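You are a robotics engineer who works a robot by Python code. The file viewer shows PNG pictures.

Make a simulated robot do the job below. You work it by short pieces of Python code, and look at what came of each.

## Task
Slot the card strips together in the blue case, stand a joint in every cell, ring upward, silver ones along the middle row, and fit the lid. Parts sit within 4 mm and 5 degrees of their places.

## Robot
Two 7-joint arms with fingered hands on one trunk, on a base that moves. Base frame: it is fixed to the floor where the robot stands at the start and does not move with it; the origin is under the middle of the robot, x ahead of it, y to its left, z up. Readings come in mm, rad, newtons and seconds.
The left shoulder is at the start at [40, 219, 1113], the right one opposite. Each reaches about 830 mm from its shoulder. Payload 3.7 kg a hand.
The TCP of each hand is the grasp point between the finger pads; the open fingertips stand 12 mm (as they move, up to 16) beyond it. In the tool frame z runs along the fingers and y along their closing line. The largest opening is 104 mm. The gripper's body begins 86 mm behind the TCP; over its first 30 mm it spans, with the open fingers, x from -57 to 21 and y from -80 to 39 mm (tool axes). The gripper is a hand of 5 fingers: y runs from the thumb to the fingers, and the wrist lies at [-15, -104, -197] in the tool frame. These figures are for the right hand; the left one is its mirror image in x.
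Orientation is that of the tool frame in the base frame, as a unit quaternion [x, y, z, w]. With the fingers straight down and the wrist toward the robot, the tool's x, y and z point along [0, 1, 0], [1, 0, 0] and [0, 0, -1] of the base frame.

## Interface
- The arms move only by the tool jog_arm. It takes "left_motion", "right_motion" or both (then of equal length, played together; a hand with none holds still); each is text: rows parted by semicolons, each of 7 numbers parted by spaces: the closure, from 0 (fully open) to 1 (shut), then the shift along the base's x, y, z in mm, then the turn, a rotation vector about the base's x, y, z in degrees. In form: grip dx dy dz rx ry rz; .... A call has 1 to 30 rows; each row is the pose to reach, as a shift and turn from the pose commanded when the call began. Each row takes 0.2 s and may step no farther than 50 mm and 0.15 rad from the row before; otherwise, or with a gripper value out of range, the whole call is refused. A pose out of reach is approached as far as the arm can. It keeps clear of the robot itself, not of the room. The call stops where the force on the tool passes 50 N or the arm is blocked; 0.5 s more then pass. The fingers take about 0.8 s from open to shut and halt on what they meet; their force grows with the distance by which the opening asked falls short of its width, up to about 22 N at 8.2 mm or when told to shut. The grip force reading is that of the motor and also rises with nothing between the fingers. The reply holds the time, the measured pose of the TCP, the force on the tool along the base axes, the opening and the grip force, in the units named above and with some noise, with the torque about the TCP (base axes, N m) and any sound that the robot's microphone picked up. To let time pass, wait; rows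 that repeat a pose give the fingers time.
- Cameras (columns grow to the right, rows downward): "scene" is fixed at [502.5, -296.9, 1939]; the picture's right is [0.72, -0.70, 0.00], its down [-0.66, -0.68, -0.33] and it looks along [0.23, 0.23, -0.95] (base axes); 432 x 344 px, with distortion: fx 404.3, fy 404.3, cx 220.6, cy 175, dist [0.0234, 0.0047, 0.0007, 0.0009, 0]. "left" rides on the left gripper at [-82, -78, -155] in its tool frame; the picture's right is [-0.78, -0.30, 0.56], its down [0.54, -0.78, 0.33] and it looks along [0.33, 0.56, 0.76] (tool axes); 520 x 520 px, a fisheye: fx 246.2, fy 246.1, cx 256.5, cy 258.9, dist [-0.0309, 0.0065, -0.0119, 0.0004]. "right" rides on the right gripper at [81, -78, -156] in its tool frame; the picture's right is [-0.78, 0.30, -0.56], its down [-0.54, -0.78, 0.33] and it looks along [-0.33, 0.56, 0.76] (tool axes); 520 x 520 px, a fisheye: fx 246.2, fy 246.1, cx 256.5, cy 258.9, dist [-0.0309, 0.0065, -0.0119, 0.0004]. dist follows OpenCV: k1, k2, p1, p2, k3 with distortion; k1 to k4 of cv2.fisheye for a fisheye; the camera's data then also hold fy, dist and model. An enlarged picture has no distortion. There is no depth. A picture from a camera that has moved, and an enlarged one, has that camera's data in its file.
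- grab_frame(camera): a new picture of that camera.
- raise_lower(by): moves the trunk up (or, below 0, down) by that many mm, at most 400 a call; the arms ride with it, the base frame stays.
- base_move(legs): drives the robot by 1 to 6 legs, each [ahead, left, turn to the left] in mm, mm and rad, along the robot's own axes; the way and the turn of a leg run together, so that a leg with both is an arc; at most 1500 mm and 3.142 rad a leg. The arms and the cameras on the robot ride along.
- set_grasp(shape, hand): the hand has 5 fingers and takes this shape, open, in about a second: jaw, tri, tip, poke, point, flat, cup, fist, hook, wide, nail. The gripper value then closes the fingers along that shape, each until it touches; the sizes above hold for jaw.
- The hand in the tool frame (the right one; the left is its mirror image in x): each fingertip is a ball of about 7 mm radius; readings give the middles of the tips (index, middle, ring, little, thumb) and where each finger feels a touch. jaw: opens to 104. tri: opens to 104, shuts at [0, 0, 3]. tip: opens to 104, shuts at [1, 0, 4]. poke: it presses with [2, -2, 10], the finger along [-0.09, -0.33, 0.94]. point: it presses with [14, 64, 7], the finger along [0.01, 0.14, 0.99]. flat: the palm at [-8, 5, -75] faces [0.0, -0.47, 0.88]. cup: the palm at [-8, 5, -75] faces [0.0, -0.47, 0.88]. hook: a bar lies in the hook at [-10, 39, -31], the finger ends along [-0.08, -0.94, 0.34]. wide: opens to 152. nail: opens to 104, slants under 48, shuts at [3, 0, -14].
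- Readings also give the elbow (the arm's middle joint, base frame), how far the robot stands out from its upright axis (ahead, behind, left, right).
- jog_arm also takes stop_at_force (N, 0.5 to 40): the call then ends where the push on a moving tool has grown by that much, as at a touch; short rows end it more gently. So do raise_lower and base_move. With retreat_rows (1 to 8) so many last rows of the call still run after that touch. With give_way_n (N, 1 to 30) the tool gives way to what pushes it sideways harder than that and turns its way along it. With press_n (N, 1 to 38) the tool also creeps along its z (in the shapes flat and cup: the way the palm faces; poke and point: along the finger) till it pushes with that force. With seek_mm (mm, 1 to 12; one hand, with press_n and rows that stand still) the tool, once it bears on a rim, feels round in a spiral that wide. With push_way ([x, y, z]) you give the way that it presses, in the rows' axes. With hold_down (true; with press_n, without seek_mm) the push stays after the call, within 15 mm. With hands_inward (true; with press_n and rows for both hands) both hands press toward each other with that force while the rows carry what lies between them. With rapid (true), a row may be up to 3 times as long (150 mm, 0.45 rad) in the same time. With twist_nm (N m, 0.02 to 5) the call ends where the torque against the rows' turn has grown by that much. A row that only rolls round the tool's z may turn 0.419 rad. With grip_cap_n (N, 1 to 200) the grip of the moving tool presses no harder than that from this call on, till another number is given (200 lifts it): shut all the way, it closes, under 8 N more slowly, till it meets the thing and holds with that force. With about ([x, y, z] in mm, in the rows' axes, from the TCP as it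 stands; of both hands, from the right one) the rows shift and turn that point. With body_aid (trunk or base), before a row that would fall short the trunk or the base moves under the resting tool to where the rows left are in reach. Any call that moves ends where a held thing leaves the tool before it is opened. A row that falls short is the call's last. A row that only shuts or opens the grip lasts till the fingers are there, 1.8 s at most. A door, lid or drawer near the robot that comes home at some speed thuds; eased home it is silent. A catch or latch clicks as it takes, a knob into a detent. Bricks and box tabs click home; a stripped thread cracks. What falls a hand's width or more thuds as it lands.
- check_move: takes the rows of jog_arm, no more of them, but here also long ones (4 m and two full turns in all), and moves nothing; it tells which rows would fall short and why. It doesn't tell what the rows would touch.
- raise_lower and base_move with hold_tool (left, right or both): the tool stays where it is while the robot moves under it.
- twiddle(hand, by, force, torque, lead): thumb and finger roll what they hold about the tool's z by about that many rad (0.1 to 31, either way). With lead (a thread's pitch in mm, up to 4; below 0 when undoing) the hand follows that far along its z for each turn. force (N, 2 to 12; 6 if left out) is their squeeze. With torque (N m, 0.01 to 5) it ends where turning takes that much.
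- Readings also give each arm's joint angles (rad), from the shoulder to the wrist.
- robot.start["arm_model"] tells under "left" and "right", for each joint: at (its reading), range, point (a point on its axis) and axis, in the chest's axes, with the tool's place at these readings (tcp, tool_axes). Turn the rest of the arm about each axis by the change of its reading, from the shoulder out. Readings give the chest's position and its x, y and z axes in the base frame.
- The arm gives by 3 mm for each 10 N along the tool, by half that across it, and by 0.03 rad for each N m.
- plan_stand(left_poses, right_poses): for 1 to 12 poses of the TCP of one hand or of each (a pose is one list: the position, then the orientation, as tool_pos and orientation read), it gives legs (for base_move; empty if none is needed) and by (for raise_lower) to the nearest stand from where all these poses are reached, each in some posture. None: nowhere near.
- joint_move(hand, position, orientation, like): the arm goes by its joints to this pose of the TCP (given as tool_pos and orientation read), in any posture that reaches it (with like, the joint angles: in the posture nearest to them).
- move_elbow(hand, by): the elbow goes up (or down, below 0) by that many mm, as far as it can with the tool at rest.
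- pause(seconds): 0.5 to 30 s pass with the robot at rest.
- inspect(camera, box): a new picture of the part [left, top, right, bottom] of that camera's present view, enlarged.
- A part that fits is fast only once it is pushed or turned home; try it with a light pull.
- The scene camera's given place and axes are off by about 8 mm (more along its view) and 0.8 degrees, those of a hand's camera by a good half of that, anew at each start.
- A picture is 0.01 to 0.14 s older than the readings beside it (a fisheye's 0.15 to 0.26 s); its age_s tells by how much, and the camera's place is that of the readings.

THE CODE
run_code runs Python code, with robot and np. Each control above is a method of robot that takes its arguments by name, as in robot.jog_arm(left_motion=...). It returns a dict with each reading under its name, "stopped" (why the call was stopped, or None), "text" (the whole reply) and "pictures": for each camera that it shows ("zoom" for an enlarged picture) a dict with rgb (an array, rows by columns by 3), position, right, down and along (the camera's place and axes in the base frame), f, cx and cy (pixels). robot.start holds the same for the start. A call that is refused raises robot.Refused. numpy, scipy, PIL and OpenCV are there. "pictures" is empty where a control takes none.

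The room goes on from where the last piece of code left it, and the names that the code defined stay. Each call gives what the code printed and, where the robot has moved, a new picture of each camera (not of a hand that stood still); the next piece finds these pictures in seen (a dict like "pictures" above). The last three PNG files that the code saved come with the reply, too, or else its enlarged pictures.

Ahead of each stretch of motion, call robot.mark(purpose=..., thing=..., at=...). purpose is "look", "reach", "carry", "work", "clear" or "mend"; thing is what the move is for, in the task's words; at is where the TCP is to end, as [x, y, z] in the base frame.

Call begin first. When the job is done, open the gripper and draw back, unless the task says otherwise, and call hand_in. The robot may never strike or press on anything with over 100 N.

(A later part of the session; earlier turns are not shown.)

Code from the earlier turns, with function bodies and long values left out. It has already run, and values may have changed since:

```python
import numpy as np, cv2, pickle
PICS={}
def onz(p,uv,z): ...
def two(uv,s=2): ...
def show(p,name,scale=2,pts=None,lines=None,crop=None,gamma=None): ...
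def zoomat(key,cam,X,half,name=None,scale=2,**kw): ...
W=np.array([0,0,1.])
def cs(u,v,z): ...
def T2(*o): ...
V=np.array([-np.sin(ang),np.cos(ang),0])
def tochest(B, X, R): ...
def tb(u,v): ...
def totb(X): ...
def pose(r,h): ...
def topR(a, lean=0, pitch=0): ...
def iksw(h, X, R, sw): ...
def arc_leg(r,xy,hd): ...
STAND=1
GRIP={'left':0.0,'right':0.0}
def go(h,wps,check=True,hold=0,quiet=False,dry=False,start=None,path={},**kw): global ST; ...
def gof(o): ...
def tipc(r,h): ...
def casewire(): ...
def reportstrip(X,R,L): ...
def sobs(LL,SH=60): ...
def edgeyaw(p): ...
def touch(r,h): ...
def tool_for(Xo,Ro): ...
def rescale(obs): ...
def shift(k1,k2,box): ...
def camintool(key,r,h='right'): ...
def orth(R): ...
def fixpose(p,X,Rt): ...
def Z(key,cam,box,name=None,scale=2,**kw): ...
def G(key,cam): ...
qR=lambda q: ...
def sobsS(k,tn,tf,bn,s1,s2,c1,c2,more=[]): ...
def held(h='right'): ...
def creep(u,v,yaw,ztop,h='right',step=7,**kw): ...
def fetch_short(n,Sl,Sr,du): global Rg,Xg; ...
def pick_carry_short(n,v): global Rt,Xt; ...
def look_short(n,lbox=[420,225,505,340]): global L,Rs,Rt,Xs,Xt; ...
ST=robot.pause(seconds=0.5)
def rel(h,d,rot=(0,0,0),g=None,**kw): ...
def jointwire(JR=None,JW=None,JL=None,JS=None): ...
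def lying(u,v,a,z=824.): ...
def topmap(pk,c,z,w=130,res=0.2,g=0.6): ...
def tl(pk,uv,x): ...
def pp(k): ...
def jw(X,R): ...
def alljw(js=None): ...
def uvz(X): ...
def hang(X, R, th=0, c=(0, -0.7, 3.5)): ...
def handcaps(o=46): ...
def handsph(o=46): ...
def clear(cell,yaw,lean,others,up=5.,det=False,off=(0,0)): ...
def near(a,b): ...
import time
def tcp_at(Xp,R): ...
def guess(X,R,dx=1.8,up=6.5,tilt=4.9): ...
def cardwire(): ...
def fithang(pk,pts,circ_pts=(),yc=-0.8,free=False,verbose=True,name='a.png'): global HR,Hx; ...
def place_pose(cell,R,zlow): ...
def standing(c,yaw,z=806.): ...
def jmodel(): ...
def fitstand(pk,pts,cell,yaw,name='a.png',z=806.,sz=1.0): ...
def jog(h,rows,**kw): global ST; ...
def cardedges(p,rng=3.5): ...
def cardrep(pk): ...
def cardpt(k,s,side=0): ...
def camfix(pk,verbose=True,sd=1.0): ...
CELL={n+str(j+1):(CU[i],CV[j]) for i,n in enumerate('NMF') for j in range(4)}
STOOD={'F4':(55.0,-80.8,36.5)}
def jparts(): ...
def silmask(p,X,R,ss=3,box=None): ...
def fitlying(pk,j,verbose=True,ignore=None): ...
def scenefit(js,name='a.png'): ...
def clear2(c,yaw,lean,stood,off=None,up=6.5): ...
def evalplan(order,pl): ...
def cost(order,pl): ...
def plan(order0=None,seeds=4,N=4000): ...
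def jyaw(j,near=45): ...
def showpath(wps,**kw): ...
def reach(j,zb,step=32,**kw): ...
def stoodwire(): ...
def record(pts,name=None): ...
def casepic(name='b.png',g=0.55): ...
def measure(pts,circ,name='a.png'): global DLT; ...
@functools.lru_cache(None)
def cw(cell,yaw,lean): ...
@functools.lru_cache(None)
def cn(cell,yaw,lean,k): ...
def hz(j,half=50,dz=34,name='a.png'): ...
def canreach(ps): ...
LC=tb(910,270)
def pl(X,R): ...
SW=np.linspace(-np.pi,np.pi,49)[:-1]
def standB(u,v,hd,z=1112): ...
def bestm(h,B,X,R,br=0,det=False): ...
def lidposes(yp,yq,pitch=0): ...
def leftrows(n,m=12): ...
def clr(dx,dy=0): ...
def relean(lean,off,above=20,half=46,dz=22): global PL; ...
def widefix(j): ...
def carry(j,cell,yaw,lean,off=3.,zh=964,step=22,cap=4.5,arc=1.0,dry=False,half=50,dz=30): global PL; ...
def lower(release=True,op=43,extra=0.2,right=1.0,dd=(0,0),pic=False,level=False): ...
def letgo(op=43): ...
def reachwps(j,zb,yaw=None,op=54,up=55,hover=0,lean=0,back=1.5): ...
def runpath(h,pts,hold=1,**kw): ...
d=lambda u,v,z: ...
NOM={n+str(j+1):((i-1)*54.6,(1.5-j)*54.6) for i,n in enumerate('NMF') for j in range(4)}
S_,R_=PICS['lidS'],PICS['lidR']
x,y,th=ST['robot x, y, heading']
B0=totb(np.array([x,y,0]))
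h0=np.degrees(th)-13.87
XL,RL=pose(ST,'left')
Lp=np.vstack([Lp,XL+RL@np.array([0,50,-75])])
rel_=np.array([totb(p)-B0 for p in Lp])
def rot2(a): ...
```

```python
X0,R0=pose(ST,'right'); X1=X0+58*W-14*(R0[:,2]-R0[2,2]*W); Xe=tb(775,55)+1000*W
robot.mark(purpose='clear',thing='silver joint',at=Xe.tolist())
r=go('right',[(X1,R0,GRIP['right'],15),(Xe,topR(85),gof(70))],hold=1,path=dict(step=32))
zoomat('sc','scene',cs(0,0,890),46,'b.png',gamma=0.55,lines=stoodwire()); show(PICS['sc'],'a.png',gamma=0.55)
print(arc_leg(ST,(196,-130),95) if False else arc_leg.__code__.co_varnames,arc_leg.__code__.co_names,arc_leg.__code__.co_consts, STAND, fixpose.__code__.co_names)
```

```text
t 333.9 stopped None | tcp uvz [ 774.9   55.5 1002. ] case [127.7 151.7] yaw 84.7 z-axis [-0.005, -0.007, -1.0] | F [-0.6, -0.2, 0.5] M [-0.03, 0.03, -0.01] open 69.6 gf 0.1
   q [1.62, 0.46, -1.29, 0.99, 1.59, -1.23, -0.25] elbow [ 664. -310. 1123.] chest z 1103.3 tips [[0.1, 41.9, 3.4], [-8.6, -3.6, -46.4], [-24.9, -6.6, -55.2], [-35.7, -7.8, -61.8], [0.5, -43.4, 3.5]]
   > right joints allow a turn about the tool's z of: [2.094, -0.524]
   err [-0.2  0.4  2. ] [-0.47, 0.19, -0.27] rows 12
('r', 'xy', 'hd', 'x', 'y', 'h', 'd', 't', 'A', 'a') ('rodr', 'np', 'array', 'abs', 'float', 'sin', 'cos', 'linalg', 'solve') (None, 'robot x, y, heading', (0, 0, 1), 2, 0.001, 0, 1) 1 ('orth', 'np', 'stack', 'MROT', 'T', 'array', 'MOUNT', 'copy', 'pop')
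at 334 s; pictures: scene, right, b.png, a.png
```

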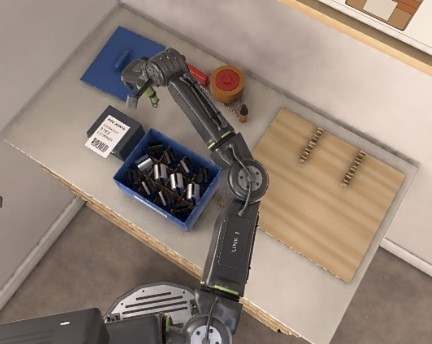

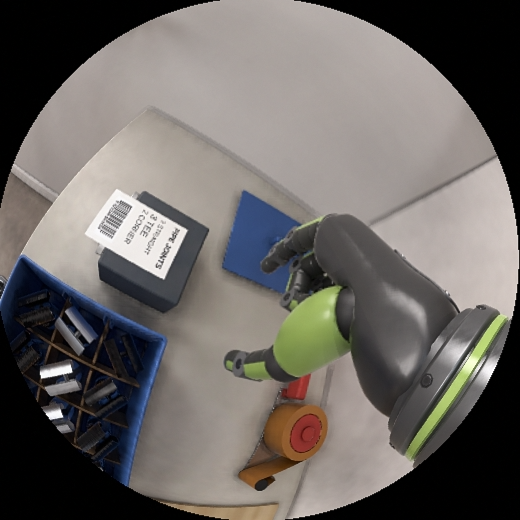

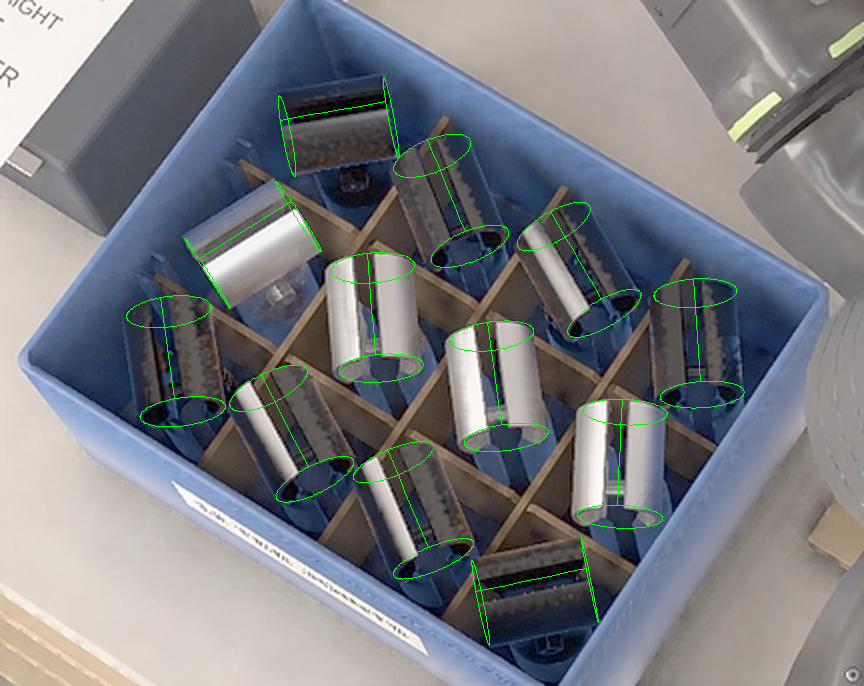

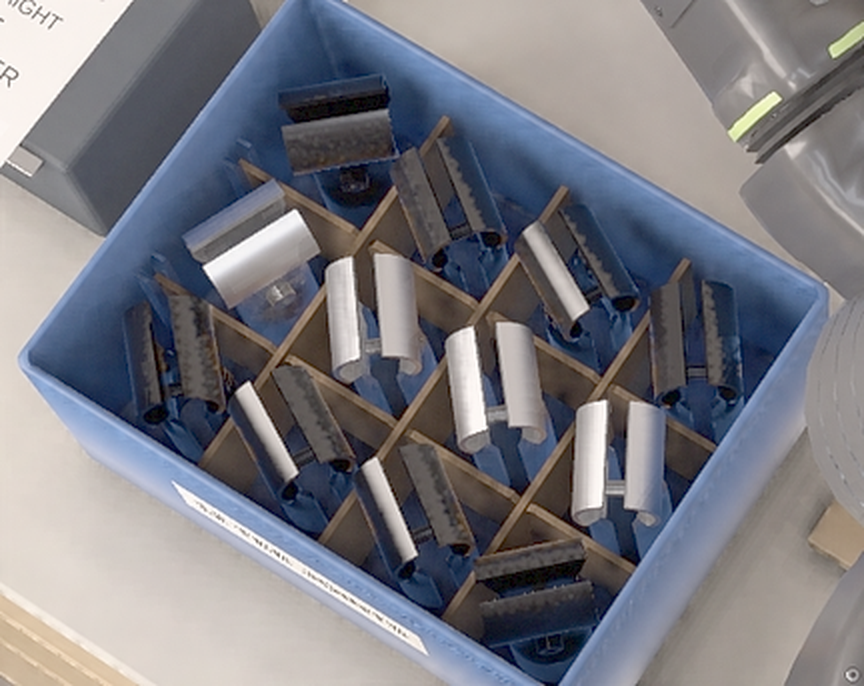

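```python
tgt=tb(196,-130); leg=arc_leg(ST,tgt[:2],np.radians(95+13.87)); print(leg)
x,y,th=ST['robot x, y, heading']; a,l,tn=leg if np.ndim(leg)==1 else leg[0]
for f in (0.25,0.5,0.75,1):
    t=tn*f; S_,C_=np.sin(t)/tn,(1-np.cos(t))/tn; aa,ll=a*S_-l*C_,a*C_+l*S_
    bx,by=x+aa*np.cos(th)-ll*np.sin(th),y+aa*np.sin(th)+ll*np.cos(th); B=(bx,by,th+t,1103)
    print(totb(np.array([bx,by,0])).round(),round(np.degrees(th+t)-13.87),bestm('right',B,*pose(ST,'right'),det=True))
```

```text
[138.19731580606762, 51.521927793869956, 0.9321399566462267]
[ 206. -238.] 55 (np.float64(0.8801423675121673), array([ 1.9,  1. , -1.7,  1.5,  1.8, -1.1, -0.1]), array([ 720., -332., 1155.]))
[ 211. -201.] 68 (np.float64(0.7257526144686282), array([ 1.2,  1.5, -0.8,  1.8,  1.6, -1.3,  0. ]), array([ 737., -321., 1100.]))
[ 208. -165.] 82 (np.float64(0.5650852552534587), array([ 2.4,  0.2,  1.7,  1.9, -1.7, -1.4, -2.1]), array([ 532.,   50., 1320.]))
[ 196. -130.] 95 (np.float64(0.49403830450014663), array([ 2.5,  0.5,  1.4,  1.9, -1.8, -1.5, -2.3]), array([ 561.,  105., 1319.]))
at 334 s; pictures: none, as the robot has not moved
```

```python
SW2=np.linspace(-np.pi,np.pi,145)[:-1]
def track(seq,q0,verbose=False):
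    q=np.array(q0); ms=[]
    for B,X,R in seq:
        o=iksw('right',*tochest(B,X,R),SW2)
        if o is None or o[0] is None: ms.append(-9); continue
        Q,M,E=o; Q=Q[:,0]; M=M[:,0]; c,s=np.cos(B[2]),np.sin(B[2]); Ew=np.c_[B[0]+c*E[:,0]-s*E[:,1],B[1]+s*E[:,0]+c*E[:,1],B[3]+E[:,2]]
        cst=np.linalg.norm(Q-q,axis=1)+6*np.clip(0.3-M,0,None); i=cst.argmin(); q=Q[i]; ms.append(round(M[i],2))
        if verbose: print(uvz(X).round(),q.round(2).tolist(),round(M[i],2),uvz(Ew[i]).round())
    return ms
def seqfor(ue,ve,he):
    leg=arc_leg(ST,tb(ue,ve)[:2],np.radians(he+13.87)); x,y,th=ST['robot x, y, heading']; a,l,tn=leg; seq=[]; um=0
    for f in np.linspace(0.125,1,8):
        t=tn*f; S_,C_=np.sin(t)/tn,(1-np.cos(t))/tn; aa,ll=a*S_-l*C_,a*C_+l*S_
        B=(x+aa*np.cos(th)-ll*np.sin(th),y+aa*np.sin(th)+ll*np.cos(th),th+t,1103); seq.append((B,*pose(ST,'right'))); um=max(um,totb(np.array([B[0],B[1],0]))[0])
    Xa,Ra=pose(ST,'right'); LCc=tb(911,272)
    seq+=[(B,(Xa+LCc+920*W)/2,topR(90)),(B,LCc+900*W,topR(94)),(B,LCc+826*W,topR(94)),(B,LCc+960*W,topR(94))]
    seq+=[(B,LCc*(1-f)+cs(0,0,0)*f+970*W,topR(94+86*f)) for f in np.linspace(0.15,1,7)]+[(B,cs(0,0,928),topR(180))]
    return seq,um,leg
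for s in ((182,-115,95),(182,-100,90),(180,-110,100),(182,-80,85),(180,-60,80)):
    seq,um,leg=seqfor(*s); print(s,round(um),np.array(track(seq,ST['right_joint angles'])).tolist())
seq,um,leg=seqfor(182,-115,95); _=track(seq[7:],track.__defaults__ and [1.2,1.9,-0.8,1.9,1.6,-1.3,0.0],True)
```

```text
(182, -115, 95) 206 [0.76, 0.74, 0.73, 0.74, 0.32, 0.31, 0.26, 0.19, 0.32, 0.37, 0.54, 0.58, 0.31, 0.24, 0.13, 0.03, -0.07, -0.13, -0.22, -0.17]
(182, -100, 90) 206 [0.76, 0.75, 0.73, 0.75, 0.33, 0.31, 0.3, 0.21, 0.32, 0.53, 0.57, 0.41, 0.31, 0.29, 0.17, 0.06, -0.03, -0.12, -0.21, -0.16]
(180, -110, 100) 208 [0.76, 0.74, 0.76, 0.37, 0.32, 0.3, 0.21, 0.16, 0.32, 0.41, 0.56, 0.5, 0.31, 0.16, 0.07, -0.03, -0.11, -0.18, -0.25, -0.2]
(182, -80, 85) 206 [0.76, 0.75, 0.73, 0.76, 0.33, 0.31, 0.3, 0.24, 0.31, 0.48, 0.6, 0.37, 0.31, 0.29, 0.2, 0.07, -0.02, -0.12, -0.19, -0.15]
(180, -60, 80) 205 [0.76, 0.75, 0.73, 0.76, 0.4, 0.31, 0.3, 0.28, 0.31, 0.45, 0.58, 0.35, 0.31, 0.29, 0.22, 0.1, 0.0, -0.09, -0.19, -0.13]
[ 775.   56. 1002.] [-0.96, 0.8, 1.88, 1.86, 1.57, -1.8, -0.34] 0.19 [ 652. -208.  991.]
[843. 164. 961.] [-0.83, 1.07, 1.53, 1.47, 1.48, -1.58, -0.54] 0.32 [ 691. -133. 1012.]
[911. 272. 900.] [-0.79, 1.51, 0.86, 0.74, 2.0, -1.19, -0.96] 0.37 [ 711.  -23. 1092.]
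[911. 272. 826.] [-0.05, 1.37, 0.22, 0.67, 1.86, -1.14, -1.04] 0.54 [ 705.  -14. 1044.]
[911. 272. 960.] [0.06, 1.52, 0.38, 0.71, 1.69, -1.4, -0.88] 0.58 [ 710.  -11. 1095.]
[871. 217. 970.] [-0.4, 1.32, 1.18, 1.0, 1.48, -1.7, -0.95] 0.31 [ 708.  -47. 1047.]
[834. 165. 970.] [-0.86, 1.21, 1.52, 1.21, 1.71, -1.77, -1.05] 0.24 [ 704. -102. 1043.]
[797. 112. 970.] [-1.01, 1.08, 1.64, 1.38, 1.84, -1.88, -1.15] 0.13 [ 694. -144. 1036.]
[759.  60. 970.] [-1.11, 0.96, 1.71, 1.54, 1.97, -1.98, -1.27] 0.03 [ 679. -184. 1033.]
[722.   8. 970.] [-1.18, 0.83, 1.76, 1.7, 2.08, -2.07, -1.4] -0.07 [ 658. -223. 1032.]
[684. -44. 970.] [-1.28, 0.68, 1.8, 1.85, 2.18, -2.14, -1.56] -0.13 [ 630. -264. 1042.]
[647. -96. 970.] [-1.37, 0.52, 1.82, 2.01, 2.25, -2.21, -1.77] -0.22 [ 594. -302. 1056.]
[647. -96. 928.] [-1.29, 0.49, 1.69, 2.03, 2.11, -2.18, -1.84] -0.17 [ 584. -304. 1031.]
at 334 s; pictures: none, as the robot has not moved
```

```python
def natm(h,B,X,R,det=False):
    o=iksw(h,*tochest(B,X,R),SW)
    if o is None or o[0] is None: return -9
    Q,M,E=o; Q=Q[:,0]; c,s=np.cos(B[2]),np.sin(B[2]); Ew=np.c_[B[0]+c*E[:,0]-s*E[:,1],B[1]+s*E[:,0]+c*E[:,1],B[3]+E[:,2]]
    ok=(Ew[:,2]>980)&(Ew@V<320)&(Q[:,2]<-0.3)&(Q[:,0]>0.6); m=np.where(ok,M[:,0],-9); m=np.minimum(m,Q[:,3]-0.4); i=m.argmax()
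    return (round(m[i],2),Q[i].round(2).tolist(),uvz(Ew[i]).round()) if det else m[i]
LC=tb(911,272)
def lidposes(yp,yq,lean=0,pitch=0):
    return [(LC*(1-f)+cs(0,0,0)*f+z*W,topR(yp+(yq-yp)*f,lean,pitch)) for f,z in ((0,826),(1,928),(0,960),(0.5,970),(1,970))]
t0=time.time()
for h,yp,yq in (('right',94,0),('right',94,180),('left',94,0),('left',-86,0),('left',4,-90),('right',4,90)):
    res=[]
    for u in (150,196):
      for v in range(-200,151,50):
        for hd in (range(10,91,10) if h=='right' else range(-80,21,10)):
            for z in (1103,1200):
                B=standB(u,v,hd,z); m=[]
                for X,R in lidposes(yp,yq):
                    m.append(natm(h,B,X,R))
                    if m[-1]<-0.3: break
                res.append((round(float(min(m)),2),u,v,hd,z,np.round(m,2).tolist()))
    print(h,yp,yq,round(time.time()-t0)); 
    for x in sorted(res)[::-1][:4]: print('    ',x)
```

```text
right 94 0 1
     (-9.0, 196, 150, 90, 1200, [-9.0])
     (-9.0, 196, 150, 90, 1103, [-9.0])
     (-9.0, 196, 150, 80, 1200, [-9.0])
     (-9.0, 196, 150, 80, 1103, [-9.0])
right 94 180 2
     (-9.0, 196, 150, 90, 1200, [-9.0])
     (-9.0, 196, 150, 90, 1103, [-9.0])
     (-9.0, 196, 150, 80, 1200, [-9.0])
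     (-9.0, 196, 150, 80, 1103, [-9.0])
left 94 0 3
     (0.26, 150, 100, -50, 1200, [0.27, 0.42, 0.3, 0.26, 0.43])
     (0.25, 196, 50, -40, 1200, [0.51, 0.4, 0.29, 0.25, 0.37])
     (0.24, 196, 0, -30, 1200, [0.24, 0.39, 0.34, 0.33, 0.37])
     (0.22, 196, 50, -30, 1103, [0.39, 0.52, 0.22, 0.27, 0.53])
left -86 0 4
     (-0.37, 150, 100, -50, 1103, [-0.37])
     (-0.48, 196, 150, -80, 1200, [-0.48])
     (-0.56, 196, 100, -40, 1200, [-0.56])
     (-9.0, 196, 150, 20, 1200, [-9])
left 4 -90 5
     (0.5, 196, -100, -10, 1103, [0.51, 0.69, 0.53, 0.5, 0.7])
     (0.5, 150, -50, -20, 1103, [0.5, 0.77, 0.52, 0.51, 0.79])
     (0.49, 196, -150, -20, 1103, [0.58, 0.49, 0.6, 0.8, 0.51])
     (0.42, 196, -50, -10, 1200, [0.42, 0.78, 0.64, 0.57, 0.76])
right 4 90 6
     (-0.32, 196, 150, 70, 1200, [-0.32])
     (-9.0, 196, 150, 90, 1200, [-9.0])
     (-9.0, 196, 150, 90, 1103, [-9.0])
     (-9.0, 196, 150, 80, 1200, [-9.0])
at 334 s; pictures: none, as the robot has not moved
```

```python
def sols(h,B,X,R,SWs=None):
    o=iksw(h,*tochest(B,X,R),SW if SWs is None else SWs)
    if o is None or o[0] is None: return None
    Q,M,E=o; c,s=np.cos(B[2]),np.sin(B[2]); Ew=np.c_[B[0]+c*E[:,0]-s*E[:,1],B[1]+s*E[:,0]+c*E[:,1],B[3]+E[:,2]]
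    return np.vstack([Q[:,0],Q[:,2]]),np.r_[M[:,0],M[:,2]],np.vstack([Ew,Ew])
def natm(h,B,X,R,det=False):
    o=sols(h,B,X,R)
    if o is None: return -9
    Q,M,Ew=o; ok=(Ew[:,2]>980)&(Ew@V<320)&(Q[:,2]<-0.3)&(Q[:,0]>0.6); m=np.where(ok,M,-9); m=np.minimum(m,Q[:,3]-0.4); i=m.argmax()
    return (round(m[i],2),Q[i].round(2).tolist(),uvz(Ew[i]).round()) if det else m[i]
def track(seq,q0,verbose=False,h='right'):
    q=np.array(q0); ms=[]
    for B,X,R in seq:
        o=sols(h,B,X,R,SW2)
        if o is None: ms.append(-9); continue
        Q,M,Ew=o; cst=np.linalg.norm(Q-q,axis=1)+6*np.clip(0.3-M,0,None); i=cst.argmin(); dq=np.abs(Q[i]-q).max(); q=Q[i]; ms.append(round(float(M[i]),2))
        if verbose: print(uvz(X).round(),q.round(2).tolist(),round(M[i],2),uvz(Ew[i]).round(),'dq %.2f'%dq)
    return ms
t0=time.time()
for h,yp,yq in (('right',94,0),('right',94,180),('left',94,0),('left',4,-90),('right',4,90)):
    res=[]
    for u in (150,190):
      for v in range(-200,151,50):
        for hd in (range(10,101,10) if h=='right' else range(-80,21,10)):
            for z in (1103,1200):
                B=standB(u,v,hd,z); m=[]
                for X,R in lidposes(yp,yq):
                    m.append(natm(h,B,X,R))
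                    if m[-1]<-0.3: break
                res.append((round(float(min(m)),2),u,v,hd,z,np.round(m,2).tolist()))
    print(h,yp,yq,round(time.time()-t0)); 
    for x in sorted(res)[::-1][:5]: print('    ',x)
seq,um,leg=seqfor(182,-115,95); _=track(seq,ST['right_joint angles'],True)
```

```text
right 94 0 1
     (-0.03, 190, 150, 40, 1103, [0.08, -0.03, 0.13, 0.52, 0.0])
     (-0.08, 190, 150, 50, 1200, [0.2, 0.02, 0.48, 0.42, -0.08])
     (-0.12, 190, 100, 50, 1200, [-0.04, -0.08, 0.35, 0.42, -0.12])
     (-0.13, 190, 100, 50, 1103, [0.31, -0.13, 0.34, 0.43, -0.1])
     (-0.16, 150, 150, 60, 1200, [-0.14, 0.02, 0.32, 0.4, -0.16])
right 94 180 3
     (0.31, 190, 100, 60, 1200, [0.35, 0.38, 0.58, 0.54, 0.31])
     (0.25, 190, -50, 70, 1103, [0.25, 0.33, 0.29, 0.48, 0.26])
     (0.24, 190, 50, 60, 1103, [0.42, 0.31, 0.45, 0.41, 0.24])
     (0.23, 190, 150, 60, 1200, [0.45, 0.3, 0.67, 0.52, 0.23])
     (0.23, 190, 0, 70, 1200, [0.23, 0.34, 0.5, 0.6, 0.27])
left 94 0 5
     (0.26, 150, 100, -50, 1200, [0.27, 0.42, 0.3, 0.26, 0.43])
     (0.25, 190, 50, -40, 1200, [0.46, 0.41, 0.3, 0.25, 0.39])
     (0.24, 190, 100, -40, 1200, [0.41, 0.49, 0.24, 0.33, 0.46])
     (0.24, 190, -50, -30, 1103, [0.4, 0.24, 0.27, 0.26, 0.26])
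     (0.23, 190, 50, -30, 1103, [0.39, 0.51, 0.23, 0.27, 0.53])
left 4 -90 8
     (0.51, 190, -150, -20, 1103, [0.53, 0.51, 0.56, 0.83, 0.53])
     (0.5, 150, -50, -20, 1103, [0.5, 0.77, 0.52, 0.51, 0.79])
     (0.46, 190, -100, -10, 1103, [0.46, 0.71, 0.48, 0.6, 0.73])
     (0.43, 150, -150, -40, 1103, [0.49, 0.43, 0.51, 0.66, 0.45])
     (0.42, 190, -50, -10, 1103, [0.56, 0.78, 0.59, 0.42, 0.8])
right 4 90 11
     (0.57, 190, 150, 30, 1103, [0.61, 0.57, 0.64, 0.64, 0.58])
     (0.42, 190, 150, 30, 1200, [0.42, 0.6, 0.64, 0.62, 0.57])
     (0.42, 190, 100, 40, 1200, [0.52, 0.46, 0.72, 0.51, 0.42])
     (0.42, 150, 100, 40, 1103, [0.42, 0.52, 0.45, 0.7, 0.54])
     (0.41, 190, 100, 40, 1103, [0.69, 0.41, 0.71, 0.53, 0.44])
[ 775.   56. 1002.] [1.58, 0.74, -1.26, 1.26, 1.56, -1.25, -0.13] 0.76 [ 701. -317. 1113.] dq 0.28
[ 775.   56. 1002.] [1.55, 1.0, -1.22, 1.47, 1.56, -1.26, -0.05] 0.74 [ 722. -320. 1107.] dq 0.26
[ 775.   56. 1002.] [1.49, 1.26, -1.15, 1.64, 1.59, -1.27, -0.02] 0.73 [ 731. -321. 1103.] dq 0.26
[ 775.   56. 1002.] [1.49, 1.52, -1.17, 1.77, 1.66, -1.25, -0.03] 0.74 [ 729. -322. 1109.] dq 0.27
[ 775.   56. 1002.] [1.46, 1.79, -1.17, 1.86, 1.74, -1.22, -0.08] 0.65 [ 713. -322. 1117.] dq 0.27
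[ 775.   56. 1002.] [1.52, 2.04, -1.22, 1.9, 1.81, -1.22, -0.18] 0.52 [ 689. -314. 1117.] dq 0.25
[ 775.   56. 1002.] [1.64, 2.26, -1.26, 1.9, 1.83, -1.31, -0.28] 0.3 [ 662. -296. 1098.] dq 0.22
[ 775.   56. 1002.] [2.14, 2.35, -1.26, 1.86, 1.6, -1.77, -0.34] 0.22 [ 650. -216.  997.] dq 0.50
[843. 164. 961.] [2.13, 2.08, -1.56, 1.47, 1.57, -1.49, -0.54] 0.49 [ 692. -147. 1032.] dq 0.39
[911. 272. 900.] [1.82, 1.61, -1.82, 0.74, 2.09, -1.16, -0.97] 0.61 [ 712.  -24. 1100.] dq 0.73
[911. 272. 826.] [1.76, 1.55, -2.21, 0.67, 2.56, -0.97, -1.19] 0.31 [ 709.   -6. 1096.] dq 0.47
[911. 272. 960.] [2.42, 1.59, -2.1, 0.71, 1.81, -1.35, -0.89] 0.46 [ 711.  -15. 1106.] dq 0.74
[871. 217. 970.] [2.41, 1.79, -1.79, 1.0, 1.64, -1.61, -0.95] 0.39 [ 711.  -61. 1064.] dq 0.31
[834. 165. 970.] [2.08, 1.93, -1.54, 1.21, 1.81, -1.7, -1.06] 0.31 [ 706. -113. 1060.] dq 0.33
[797. 112. 970.] [1.79, 2.08, -1.41, 1.38, 2.03, -1.71, -1.22] 0.29 [ 693. -167. 1077.] dq 0.28
[759.  60. 970.] [1.55, 2.24, -1.36, 1.54, 2.23, -1.7, -1.43] 0.3 [ 672. -215. 1112.] dq 0.25
[722.   8. 970.] [1.52, 2.38, -1.37, 1.7, 2.28, -1.8, -1.6] 0.19 [ 648. -252. 1120.] dq 0.17
[684. -44. 970.] [1.57, 2.51, -1.36, 1.85, 2.28, -1.94, -1.74] 0.06 [ 620. -284. 1109.] dq 0.15
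[647. -96. 970.] [1.61, 2.65, -1.35, 2.01, 2.27, -2.09, -1.88] -0.09 [ 586. -313. 1097.] dq 0.16
[647. -96. 928.] [1.73, 2.67, -1.47, 2.03, 2.14, -2.08, -1.91] -0.1 [ 582. -312. 1062.] dq 0.13
at 334 s; pictures: none, as the robot has not moved
```

```python
import inspect as _ins
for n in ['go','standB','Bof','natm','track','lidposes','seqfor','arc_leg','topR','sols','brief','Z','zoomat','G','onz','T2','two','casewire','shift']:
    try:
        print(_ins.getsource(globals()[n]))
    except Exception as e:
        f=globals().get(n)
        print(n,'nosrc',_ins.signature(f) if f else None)
r=robot.grab_frame(camera='scene')
from PIL import Image
im=r['pictures']['scene']['rgb']
Image.fromarray(im).resize((1296,1032),Image.LANCZOS).save('sc.png')
print(r['text'])
```

```text
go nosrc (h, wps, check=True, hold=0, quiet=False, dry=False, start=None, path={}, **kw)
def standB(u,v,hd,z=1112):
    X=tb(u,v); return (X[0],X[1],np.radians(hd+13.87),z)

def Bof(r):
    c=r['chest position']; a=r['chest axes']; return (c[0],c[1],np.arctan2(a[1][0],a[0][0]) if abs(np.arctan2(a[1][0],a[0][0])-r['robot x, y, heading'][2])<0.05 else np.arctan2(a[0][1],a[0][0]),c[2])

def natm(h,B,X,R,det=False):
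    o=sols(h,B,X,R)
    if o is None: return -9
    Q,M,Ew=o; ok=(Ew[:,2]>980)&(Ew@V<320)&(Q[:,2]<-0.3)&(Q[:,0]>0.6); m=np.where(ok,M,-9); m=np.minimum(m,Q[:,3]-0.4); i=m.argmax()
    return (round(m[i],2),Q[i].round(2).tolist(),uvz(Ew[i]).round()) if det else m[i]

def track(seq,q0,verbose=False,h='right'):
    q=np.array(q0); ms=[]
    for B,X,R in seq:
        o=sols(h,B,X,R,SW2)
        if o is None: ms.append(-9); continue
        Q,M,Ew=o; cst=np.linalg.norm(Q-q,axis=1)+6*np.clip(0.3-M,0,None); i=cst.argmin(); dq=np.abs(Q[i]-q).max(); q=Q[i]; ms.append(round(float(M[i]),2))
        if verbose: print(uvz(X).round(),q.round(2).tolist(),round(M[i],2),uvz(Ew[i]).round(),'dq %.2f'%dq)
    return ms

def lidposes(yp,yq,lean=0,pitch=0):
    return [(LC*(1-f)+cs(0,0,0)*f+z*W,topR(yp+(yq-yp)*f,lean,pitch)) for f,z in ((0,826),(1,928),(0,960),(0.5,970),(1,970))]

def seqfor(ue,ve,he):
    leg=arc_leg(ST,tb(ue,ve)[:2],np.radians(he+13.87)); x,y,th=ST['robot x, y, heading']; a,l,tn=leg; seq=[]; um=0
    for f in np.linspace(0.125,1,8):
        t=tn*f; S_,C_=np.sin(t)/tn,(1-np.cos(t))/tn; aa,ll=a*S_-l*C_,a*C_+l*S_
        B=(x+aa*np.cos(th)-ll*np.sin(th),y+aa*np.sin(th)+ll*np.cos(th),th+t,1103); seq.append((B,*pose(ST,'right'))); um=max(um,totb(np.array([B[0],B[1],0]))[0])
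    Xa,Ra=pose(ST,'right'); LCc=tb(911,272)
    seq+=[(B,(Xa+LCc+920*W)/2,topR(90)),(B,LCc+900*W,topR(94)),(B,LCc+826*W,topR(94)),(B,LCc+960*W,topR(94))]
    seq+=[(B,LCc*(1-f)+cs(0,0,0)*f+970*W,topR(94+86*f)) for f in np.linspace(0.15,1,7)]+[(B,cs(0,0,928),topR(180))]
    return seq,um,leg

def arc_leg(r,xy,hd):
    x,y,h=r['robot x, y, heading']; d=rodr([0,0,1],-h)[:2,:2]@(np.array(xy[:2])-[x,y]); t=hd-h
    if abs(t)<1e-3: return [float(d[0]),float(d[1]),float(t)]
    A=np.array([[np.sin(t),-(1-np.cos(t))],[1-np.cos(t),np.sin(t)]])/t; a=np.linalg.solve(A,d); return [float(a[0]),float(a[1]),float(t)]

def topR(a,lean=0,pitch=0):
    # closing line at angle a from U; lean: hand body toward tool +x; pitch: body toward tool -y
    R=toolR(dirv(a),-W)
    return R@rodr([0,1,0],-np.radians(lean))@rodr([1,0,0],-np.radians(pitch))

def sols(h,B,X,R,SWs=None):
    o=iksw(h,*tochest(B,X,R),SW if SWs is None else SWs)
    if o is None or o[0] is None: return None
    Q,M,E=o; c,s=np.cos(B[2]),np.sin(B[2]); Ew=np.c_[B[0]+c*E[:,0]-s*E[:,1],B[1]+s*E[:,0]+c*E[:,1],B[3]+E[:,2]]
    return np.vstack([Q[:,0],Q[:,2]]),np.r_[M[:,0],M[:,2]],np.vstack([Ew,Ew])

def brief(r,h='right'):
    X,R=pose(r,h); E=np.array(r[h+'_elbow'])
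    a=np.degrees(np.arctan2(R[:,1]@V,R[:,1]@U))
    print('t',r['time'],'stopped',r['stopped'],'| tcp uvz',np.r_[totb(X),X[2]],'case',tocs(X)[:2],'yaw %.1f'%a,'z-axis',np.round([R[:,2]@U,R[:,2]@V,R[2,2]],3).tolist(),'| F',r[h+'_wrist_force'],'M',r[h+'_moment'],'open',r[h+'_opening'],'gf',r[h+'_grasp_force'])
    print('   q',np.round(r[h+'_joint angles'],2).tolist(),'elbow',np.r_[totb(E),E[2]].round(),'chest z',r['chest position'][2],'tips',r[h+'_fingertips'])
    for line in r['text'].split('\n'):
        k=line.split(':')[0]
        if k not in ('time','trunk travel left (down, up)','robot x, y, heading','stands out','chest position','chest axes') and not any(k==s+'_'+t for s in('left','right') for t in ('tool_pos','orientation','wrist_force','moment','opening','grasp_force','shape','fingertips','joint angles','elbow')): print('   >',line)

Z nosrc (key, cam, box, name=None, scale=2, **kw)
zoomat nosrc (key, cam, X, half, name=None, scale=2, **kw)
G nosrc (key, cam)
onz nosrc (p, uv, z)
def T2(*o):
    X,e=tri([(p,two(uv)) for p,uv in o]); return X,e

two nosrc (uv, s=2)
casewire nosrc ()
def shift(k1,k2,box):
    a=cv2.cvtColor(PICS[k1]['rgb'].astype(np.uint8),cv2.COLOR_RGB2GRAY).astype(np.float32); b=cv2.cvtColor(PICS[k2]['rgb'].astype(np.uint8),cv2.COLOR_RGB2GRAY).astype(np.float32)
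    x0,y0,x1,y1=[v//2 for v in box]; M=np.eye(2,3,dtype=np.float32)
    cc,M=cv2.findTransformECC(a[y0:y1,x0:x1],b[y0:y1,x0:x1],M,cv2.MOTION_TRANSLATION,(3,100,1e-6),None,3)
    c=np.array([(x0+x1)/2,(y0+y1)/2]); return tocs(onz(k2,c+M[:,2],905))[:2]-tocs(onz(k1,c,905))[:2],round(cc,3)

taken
at 334 s; pictures: sc.png
```

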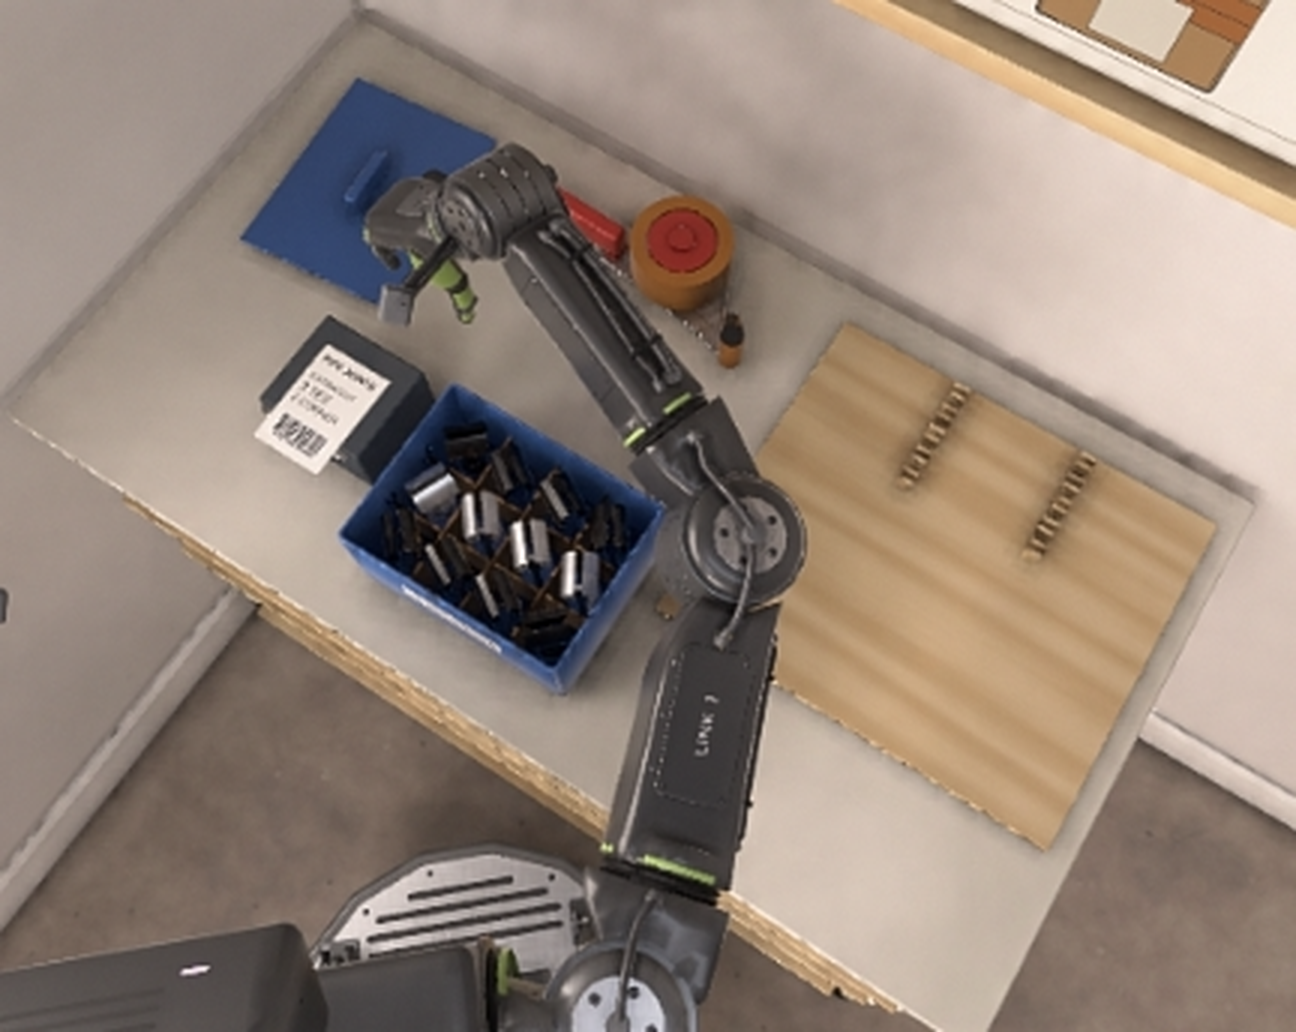

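```python
print(ST['text'])
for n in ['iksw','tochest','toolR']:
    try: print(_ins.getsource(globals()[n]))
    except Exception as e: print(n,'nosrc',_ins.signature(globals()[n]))
print(robot.start['arm_model']['left'])
print(uvz(LC))
```

```text
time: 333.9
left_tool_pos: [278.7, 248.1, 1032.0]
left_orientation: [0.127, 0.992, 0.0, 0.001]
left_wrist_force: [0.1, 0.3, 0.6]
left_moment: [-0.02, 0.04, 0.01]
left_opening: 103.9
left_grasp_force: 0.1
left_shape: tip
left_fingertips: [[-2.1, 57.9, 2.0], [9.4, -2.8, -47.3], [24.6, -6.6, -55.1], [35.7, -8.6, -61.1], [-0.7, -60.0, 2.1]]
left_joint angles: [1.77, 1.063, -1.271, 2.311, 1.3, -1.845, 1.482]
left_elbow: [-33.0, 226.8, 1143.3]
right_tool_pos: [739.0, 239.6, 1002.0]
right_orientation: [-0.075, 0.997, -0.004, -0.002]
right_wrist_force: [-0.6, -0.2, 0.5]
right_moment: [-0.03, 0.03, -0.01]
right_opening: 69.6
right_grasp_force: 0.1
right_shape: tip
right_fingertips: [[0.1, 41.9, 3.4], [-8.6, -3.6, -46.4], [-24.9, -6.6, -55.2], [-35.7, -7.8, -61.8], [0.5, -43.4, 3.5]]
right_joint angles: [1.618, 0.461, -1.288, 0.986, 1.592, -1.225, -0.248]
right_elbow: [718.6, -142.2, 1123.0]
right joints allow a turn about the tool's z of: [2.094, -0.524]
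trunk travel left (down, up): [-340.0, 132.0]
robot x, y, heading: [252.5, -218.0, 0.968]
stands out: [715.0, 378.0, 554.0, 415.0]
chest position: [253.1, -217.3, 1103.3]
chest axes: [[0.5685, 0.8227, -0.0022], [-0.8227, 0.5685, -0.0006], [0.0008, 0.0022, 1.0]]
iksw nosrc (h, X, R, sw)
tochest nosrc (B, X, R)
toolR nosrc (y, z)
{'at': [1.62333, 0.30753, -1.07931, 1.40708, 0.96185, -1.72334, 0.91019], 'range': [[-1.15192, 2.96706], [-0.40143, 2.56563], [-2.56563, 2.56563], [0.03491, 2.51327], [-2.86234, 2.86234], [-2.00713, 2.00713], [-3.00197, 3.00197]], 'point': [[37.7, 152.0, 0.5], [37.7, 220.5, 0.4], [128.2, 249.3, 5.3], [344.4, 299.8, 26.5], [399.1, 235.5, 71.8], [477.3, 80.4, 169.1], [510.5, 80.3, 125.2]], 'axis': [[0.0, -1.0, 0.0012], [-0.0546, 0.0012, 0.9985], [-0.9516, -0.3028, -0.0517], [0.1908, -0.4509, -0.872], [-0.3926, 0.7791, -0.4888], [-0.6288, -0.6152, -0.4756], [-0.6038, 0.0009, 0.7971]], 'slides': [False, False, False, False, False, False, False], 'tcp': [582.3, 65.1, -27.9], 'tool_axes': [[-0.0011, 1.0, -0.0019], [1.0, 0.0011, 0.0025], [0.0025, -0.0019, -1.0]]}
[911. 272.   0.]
at 334 s; pictures: none, as the robot has not moved
```

```python
import itertools,time
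t0=time.time()
res=[]
for h,yp,yq in [('left',-86,0),('left',-86,-180),('left',4,-90),('right',94,180),('right',4,90)]:
    best=[]
    for v in (-250,-200,-150,-100,-50,0,50,100):
        for hd in (range(-70,31,10) if h=='left' else range(20,91,10)):
            B=standB(195,v,hd,1103)
            P=lidposes(yp,yq)
            m=9
            for X,R in P:
                m=min(m,natm(h,B,X,R))
                if m<0.1: break
            if m>=0.1: best.append((round(float(m),2),v,hd))
    best.sort(reverse=True)
    print(h,yp,yq,best[:12],round(time.time()-t0))
```

```text
left -86 0 [] 0
left -86 -180 [(0.15, 0, -50), (0.11, 0, -60)] 0
left 4 -90 [(0.5, -100, -10), (0.49, -150, -20), (0.37, -200, -30), (0.36, 0, 0), (0.36, -200, -20), (0.33, -150, -10), (0.28, -50, 0), (0.28, -200, -40), (0.26, -100, -40), (0.26, -150, -40), (0.26, -250, -40), (0.23, -200, -50)] 1
right 94 180 [(0.27, 100, 50), (0.27, -50, 70), (0.26, 0, 60), (0.24, 50, 60), (0.2, -100, 80), (0.17, 100, 60), (0.17, 0, 70), (0.13, 50, 50)] 1
right 4 90 [(0.42, 100, 30), (0.39, 100, 40), (0.33, 50, 40), (0.23, 0, 50), (0.2, 50, 50), (0.19, -50, 50), (0.15, 0, 40), (0.15, -50, 60), (0.12, -100, 60), (0.11, 100, 50)] 2
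at 334 s; pictures: none, as the robot has not moved
```

```python
t0=time.time()
for h,yp,yq in [('left',94,0),('left',94,180),('left',4,94),('left',-86,-180),('left',-86,0),('right',94,180),('right',94,0)]:
  for lean,pitch in [(0,0),(15,0),(-15,0),(0,15),(0,-15)]:
    best=[]
    for v in (-250,-200,-150,-100,-50,0,50,100):
        for hd in (range(-70,51,10) if h=='left' else range(-10,91,10)):
            B=standB(195,v,hd,1103)
            P=lidposes(yp,yq,lean,pitch)
            m=9
            for X,R in P:
                m=min(m,natm(h,B,X,R))
                if m<0.1: break
            if m>=0.1: best.append((round(float(m),2),v,hd))
    best.sort(reverse=True)
    print(h,yp,yq,(lean,pitch),best[:8])
```

```text
left 94 0 (0, 0) [(0.22, 50, -30), (0.22, -50, -30), (0.21, 0, -30), (0.18, 100, -30), (0.14, 50, -40), (0.11, 0, -40), (0.1, 100, -70), (0.1, -100, -30)]
left 94 0 (15, 0) [(0.27, -50, -10), (0.26, 0, -20), (0.25, 100, -20), (0.24, 50, -20), (0.24, 0, -10), (0.24, -50, -20), (0.24, -100, -10), (0.16, 50, -10)]
left 94 0 (-15, 0) [(0.11, 0, -40)]
left 94 0 (0, 15) [(0.14, 50, -30), (0.14, 0, -30), (0.11, 100, -30), (0.11, -50, -30)]
left 94 0 (0, -15) [(0.3, -50, -30), (0.23, -100, -30), (0.2, 0, -30), (0.14, 50, -20), (0.14, 0, -20), (0.14, -100, -40), (0.11, -50, -50), (0.11, -150, -30)]
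left 94 180 (0, 0) [(0.18, -200, -60), (0.17, -150, -70), (0.15, -200, -70)]
left 94 180 (15, 0) []
left 94 180 (-15, 0) []
left 94 180 (0, 15) []
left 94 180 (0, -15) [(0.17, 100, -70), (0.14, -150, -60), (0.11, 0, -60)]
left 4 94 (0, 0) [(0.16, -100, -10), (0.12, -100, 0), (0.11, -150, -10)]
left 4 94 (15, 0) [(0.18, -100, -40), (0.15, -150, -40), (0.11, -200, -30)]
left 4 94 (-15, 0) [(0.19, -150, -10), (0.19, -150, -20), (0.17, -200, -10), (0.15, -100, -20), (0.14, -100, -10), (0.14, -200, -20), (0.14, -250, -20), (0.14, -250, -60)]
left 4 94 (0, 15) [(0.17, -200, 0), (0.13, -150, -10), (0.11, -150, 0), (0.11, -250, -10)]
left 4 94 (0, -15) [(0.14, 0, -10), (0.14, 0, -60), (0.13, -50, -50), (0.12, 50, -10)]
left -86 -180 (0, 0) [(0.15, 0, -50), (0.11, 0, -60)]
left -86 -180 (15, 0) []
left -86 -180 (-15, 0) [(0.34, -50, -60), (0.32, -50, -50), (0.22, 0, -70), (0.18, -50, -30), (0.17, 0, -60), (0.14, -50, -70)]
left -86 -180 (0, 15) []
left -86 -180 (0, -15) [(0.36, 0, -60), (0.31, 0, -70), (0.2, 0, -40), (0.19, 0, -50), (0.15, 50, -30), (0.14, -50, -50)]
left -86 0 (0, 0) []
left -86 0 (15, 0) []
left -86 0 (-15, 0) []
left -86 0 (0, 15) []
left -86 0 (0, -15) [(0.11, -50, -50)]
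right 94 180 (0, 0) [(0.27, 100, 50), (0.27, -50, 70), (0.26, 0, 60), (0.24, 50, 60), (0.2, -100, 80), (0.17, 100, 60), (0.17, 0, 70), (0.13, 50, 50)]
right 94 180 (15, 0) [(0.35, 0, 50), (0.35, -50, 60), (0.33, 50, 50), (0.33, -100, 70), (0.31, 0, 60), (0.27, 100, 50), (0.23, -150, 80), (0.22, 50, 60)]
right 94 180 (-15, 0) [(0.11, 50, 70)]
right 94 180 (0, 15) [(0.23, -50, 70), (0.21, 0, 70), (0.21, -100, 80), (0.15, -150, 90), (0.14, -150, 80), (0.13, 0, 60), (0.12, 50, 60), (0.12, -50, 60)]
right 94 180 (0, -15) [(0.23, 50, 60), (0.18, 100, 50), (0.12, 0, 70)]
right 94 0 (0, 0) []
right 94 0 (15, 0) []
right 94 0 (-15, 0) []
right 94 0 (0, 15) []
right 94 0 (0, -15) []
at 334 s; pictures: none, as the robot has not moved
```

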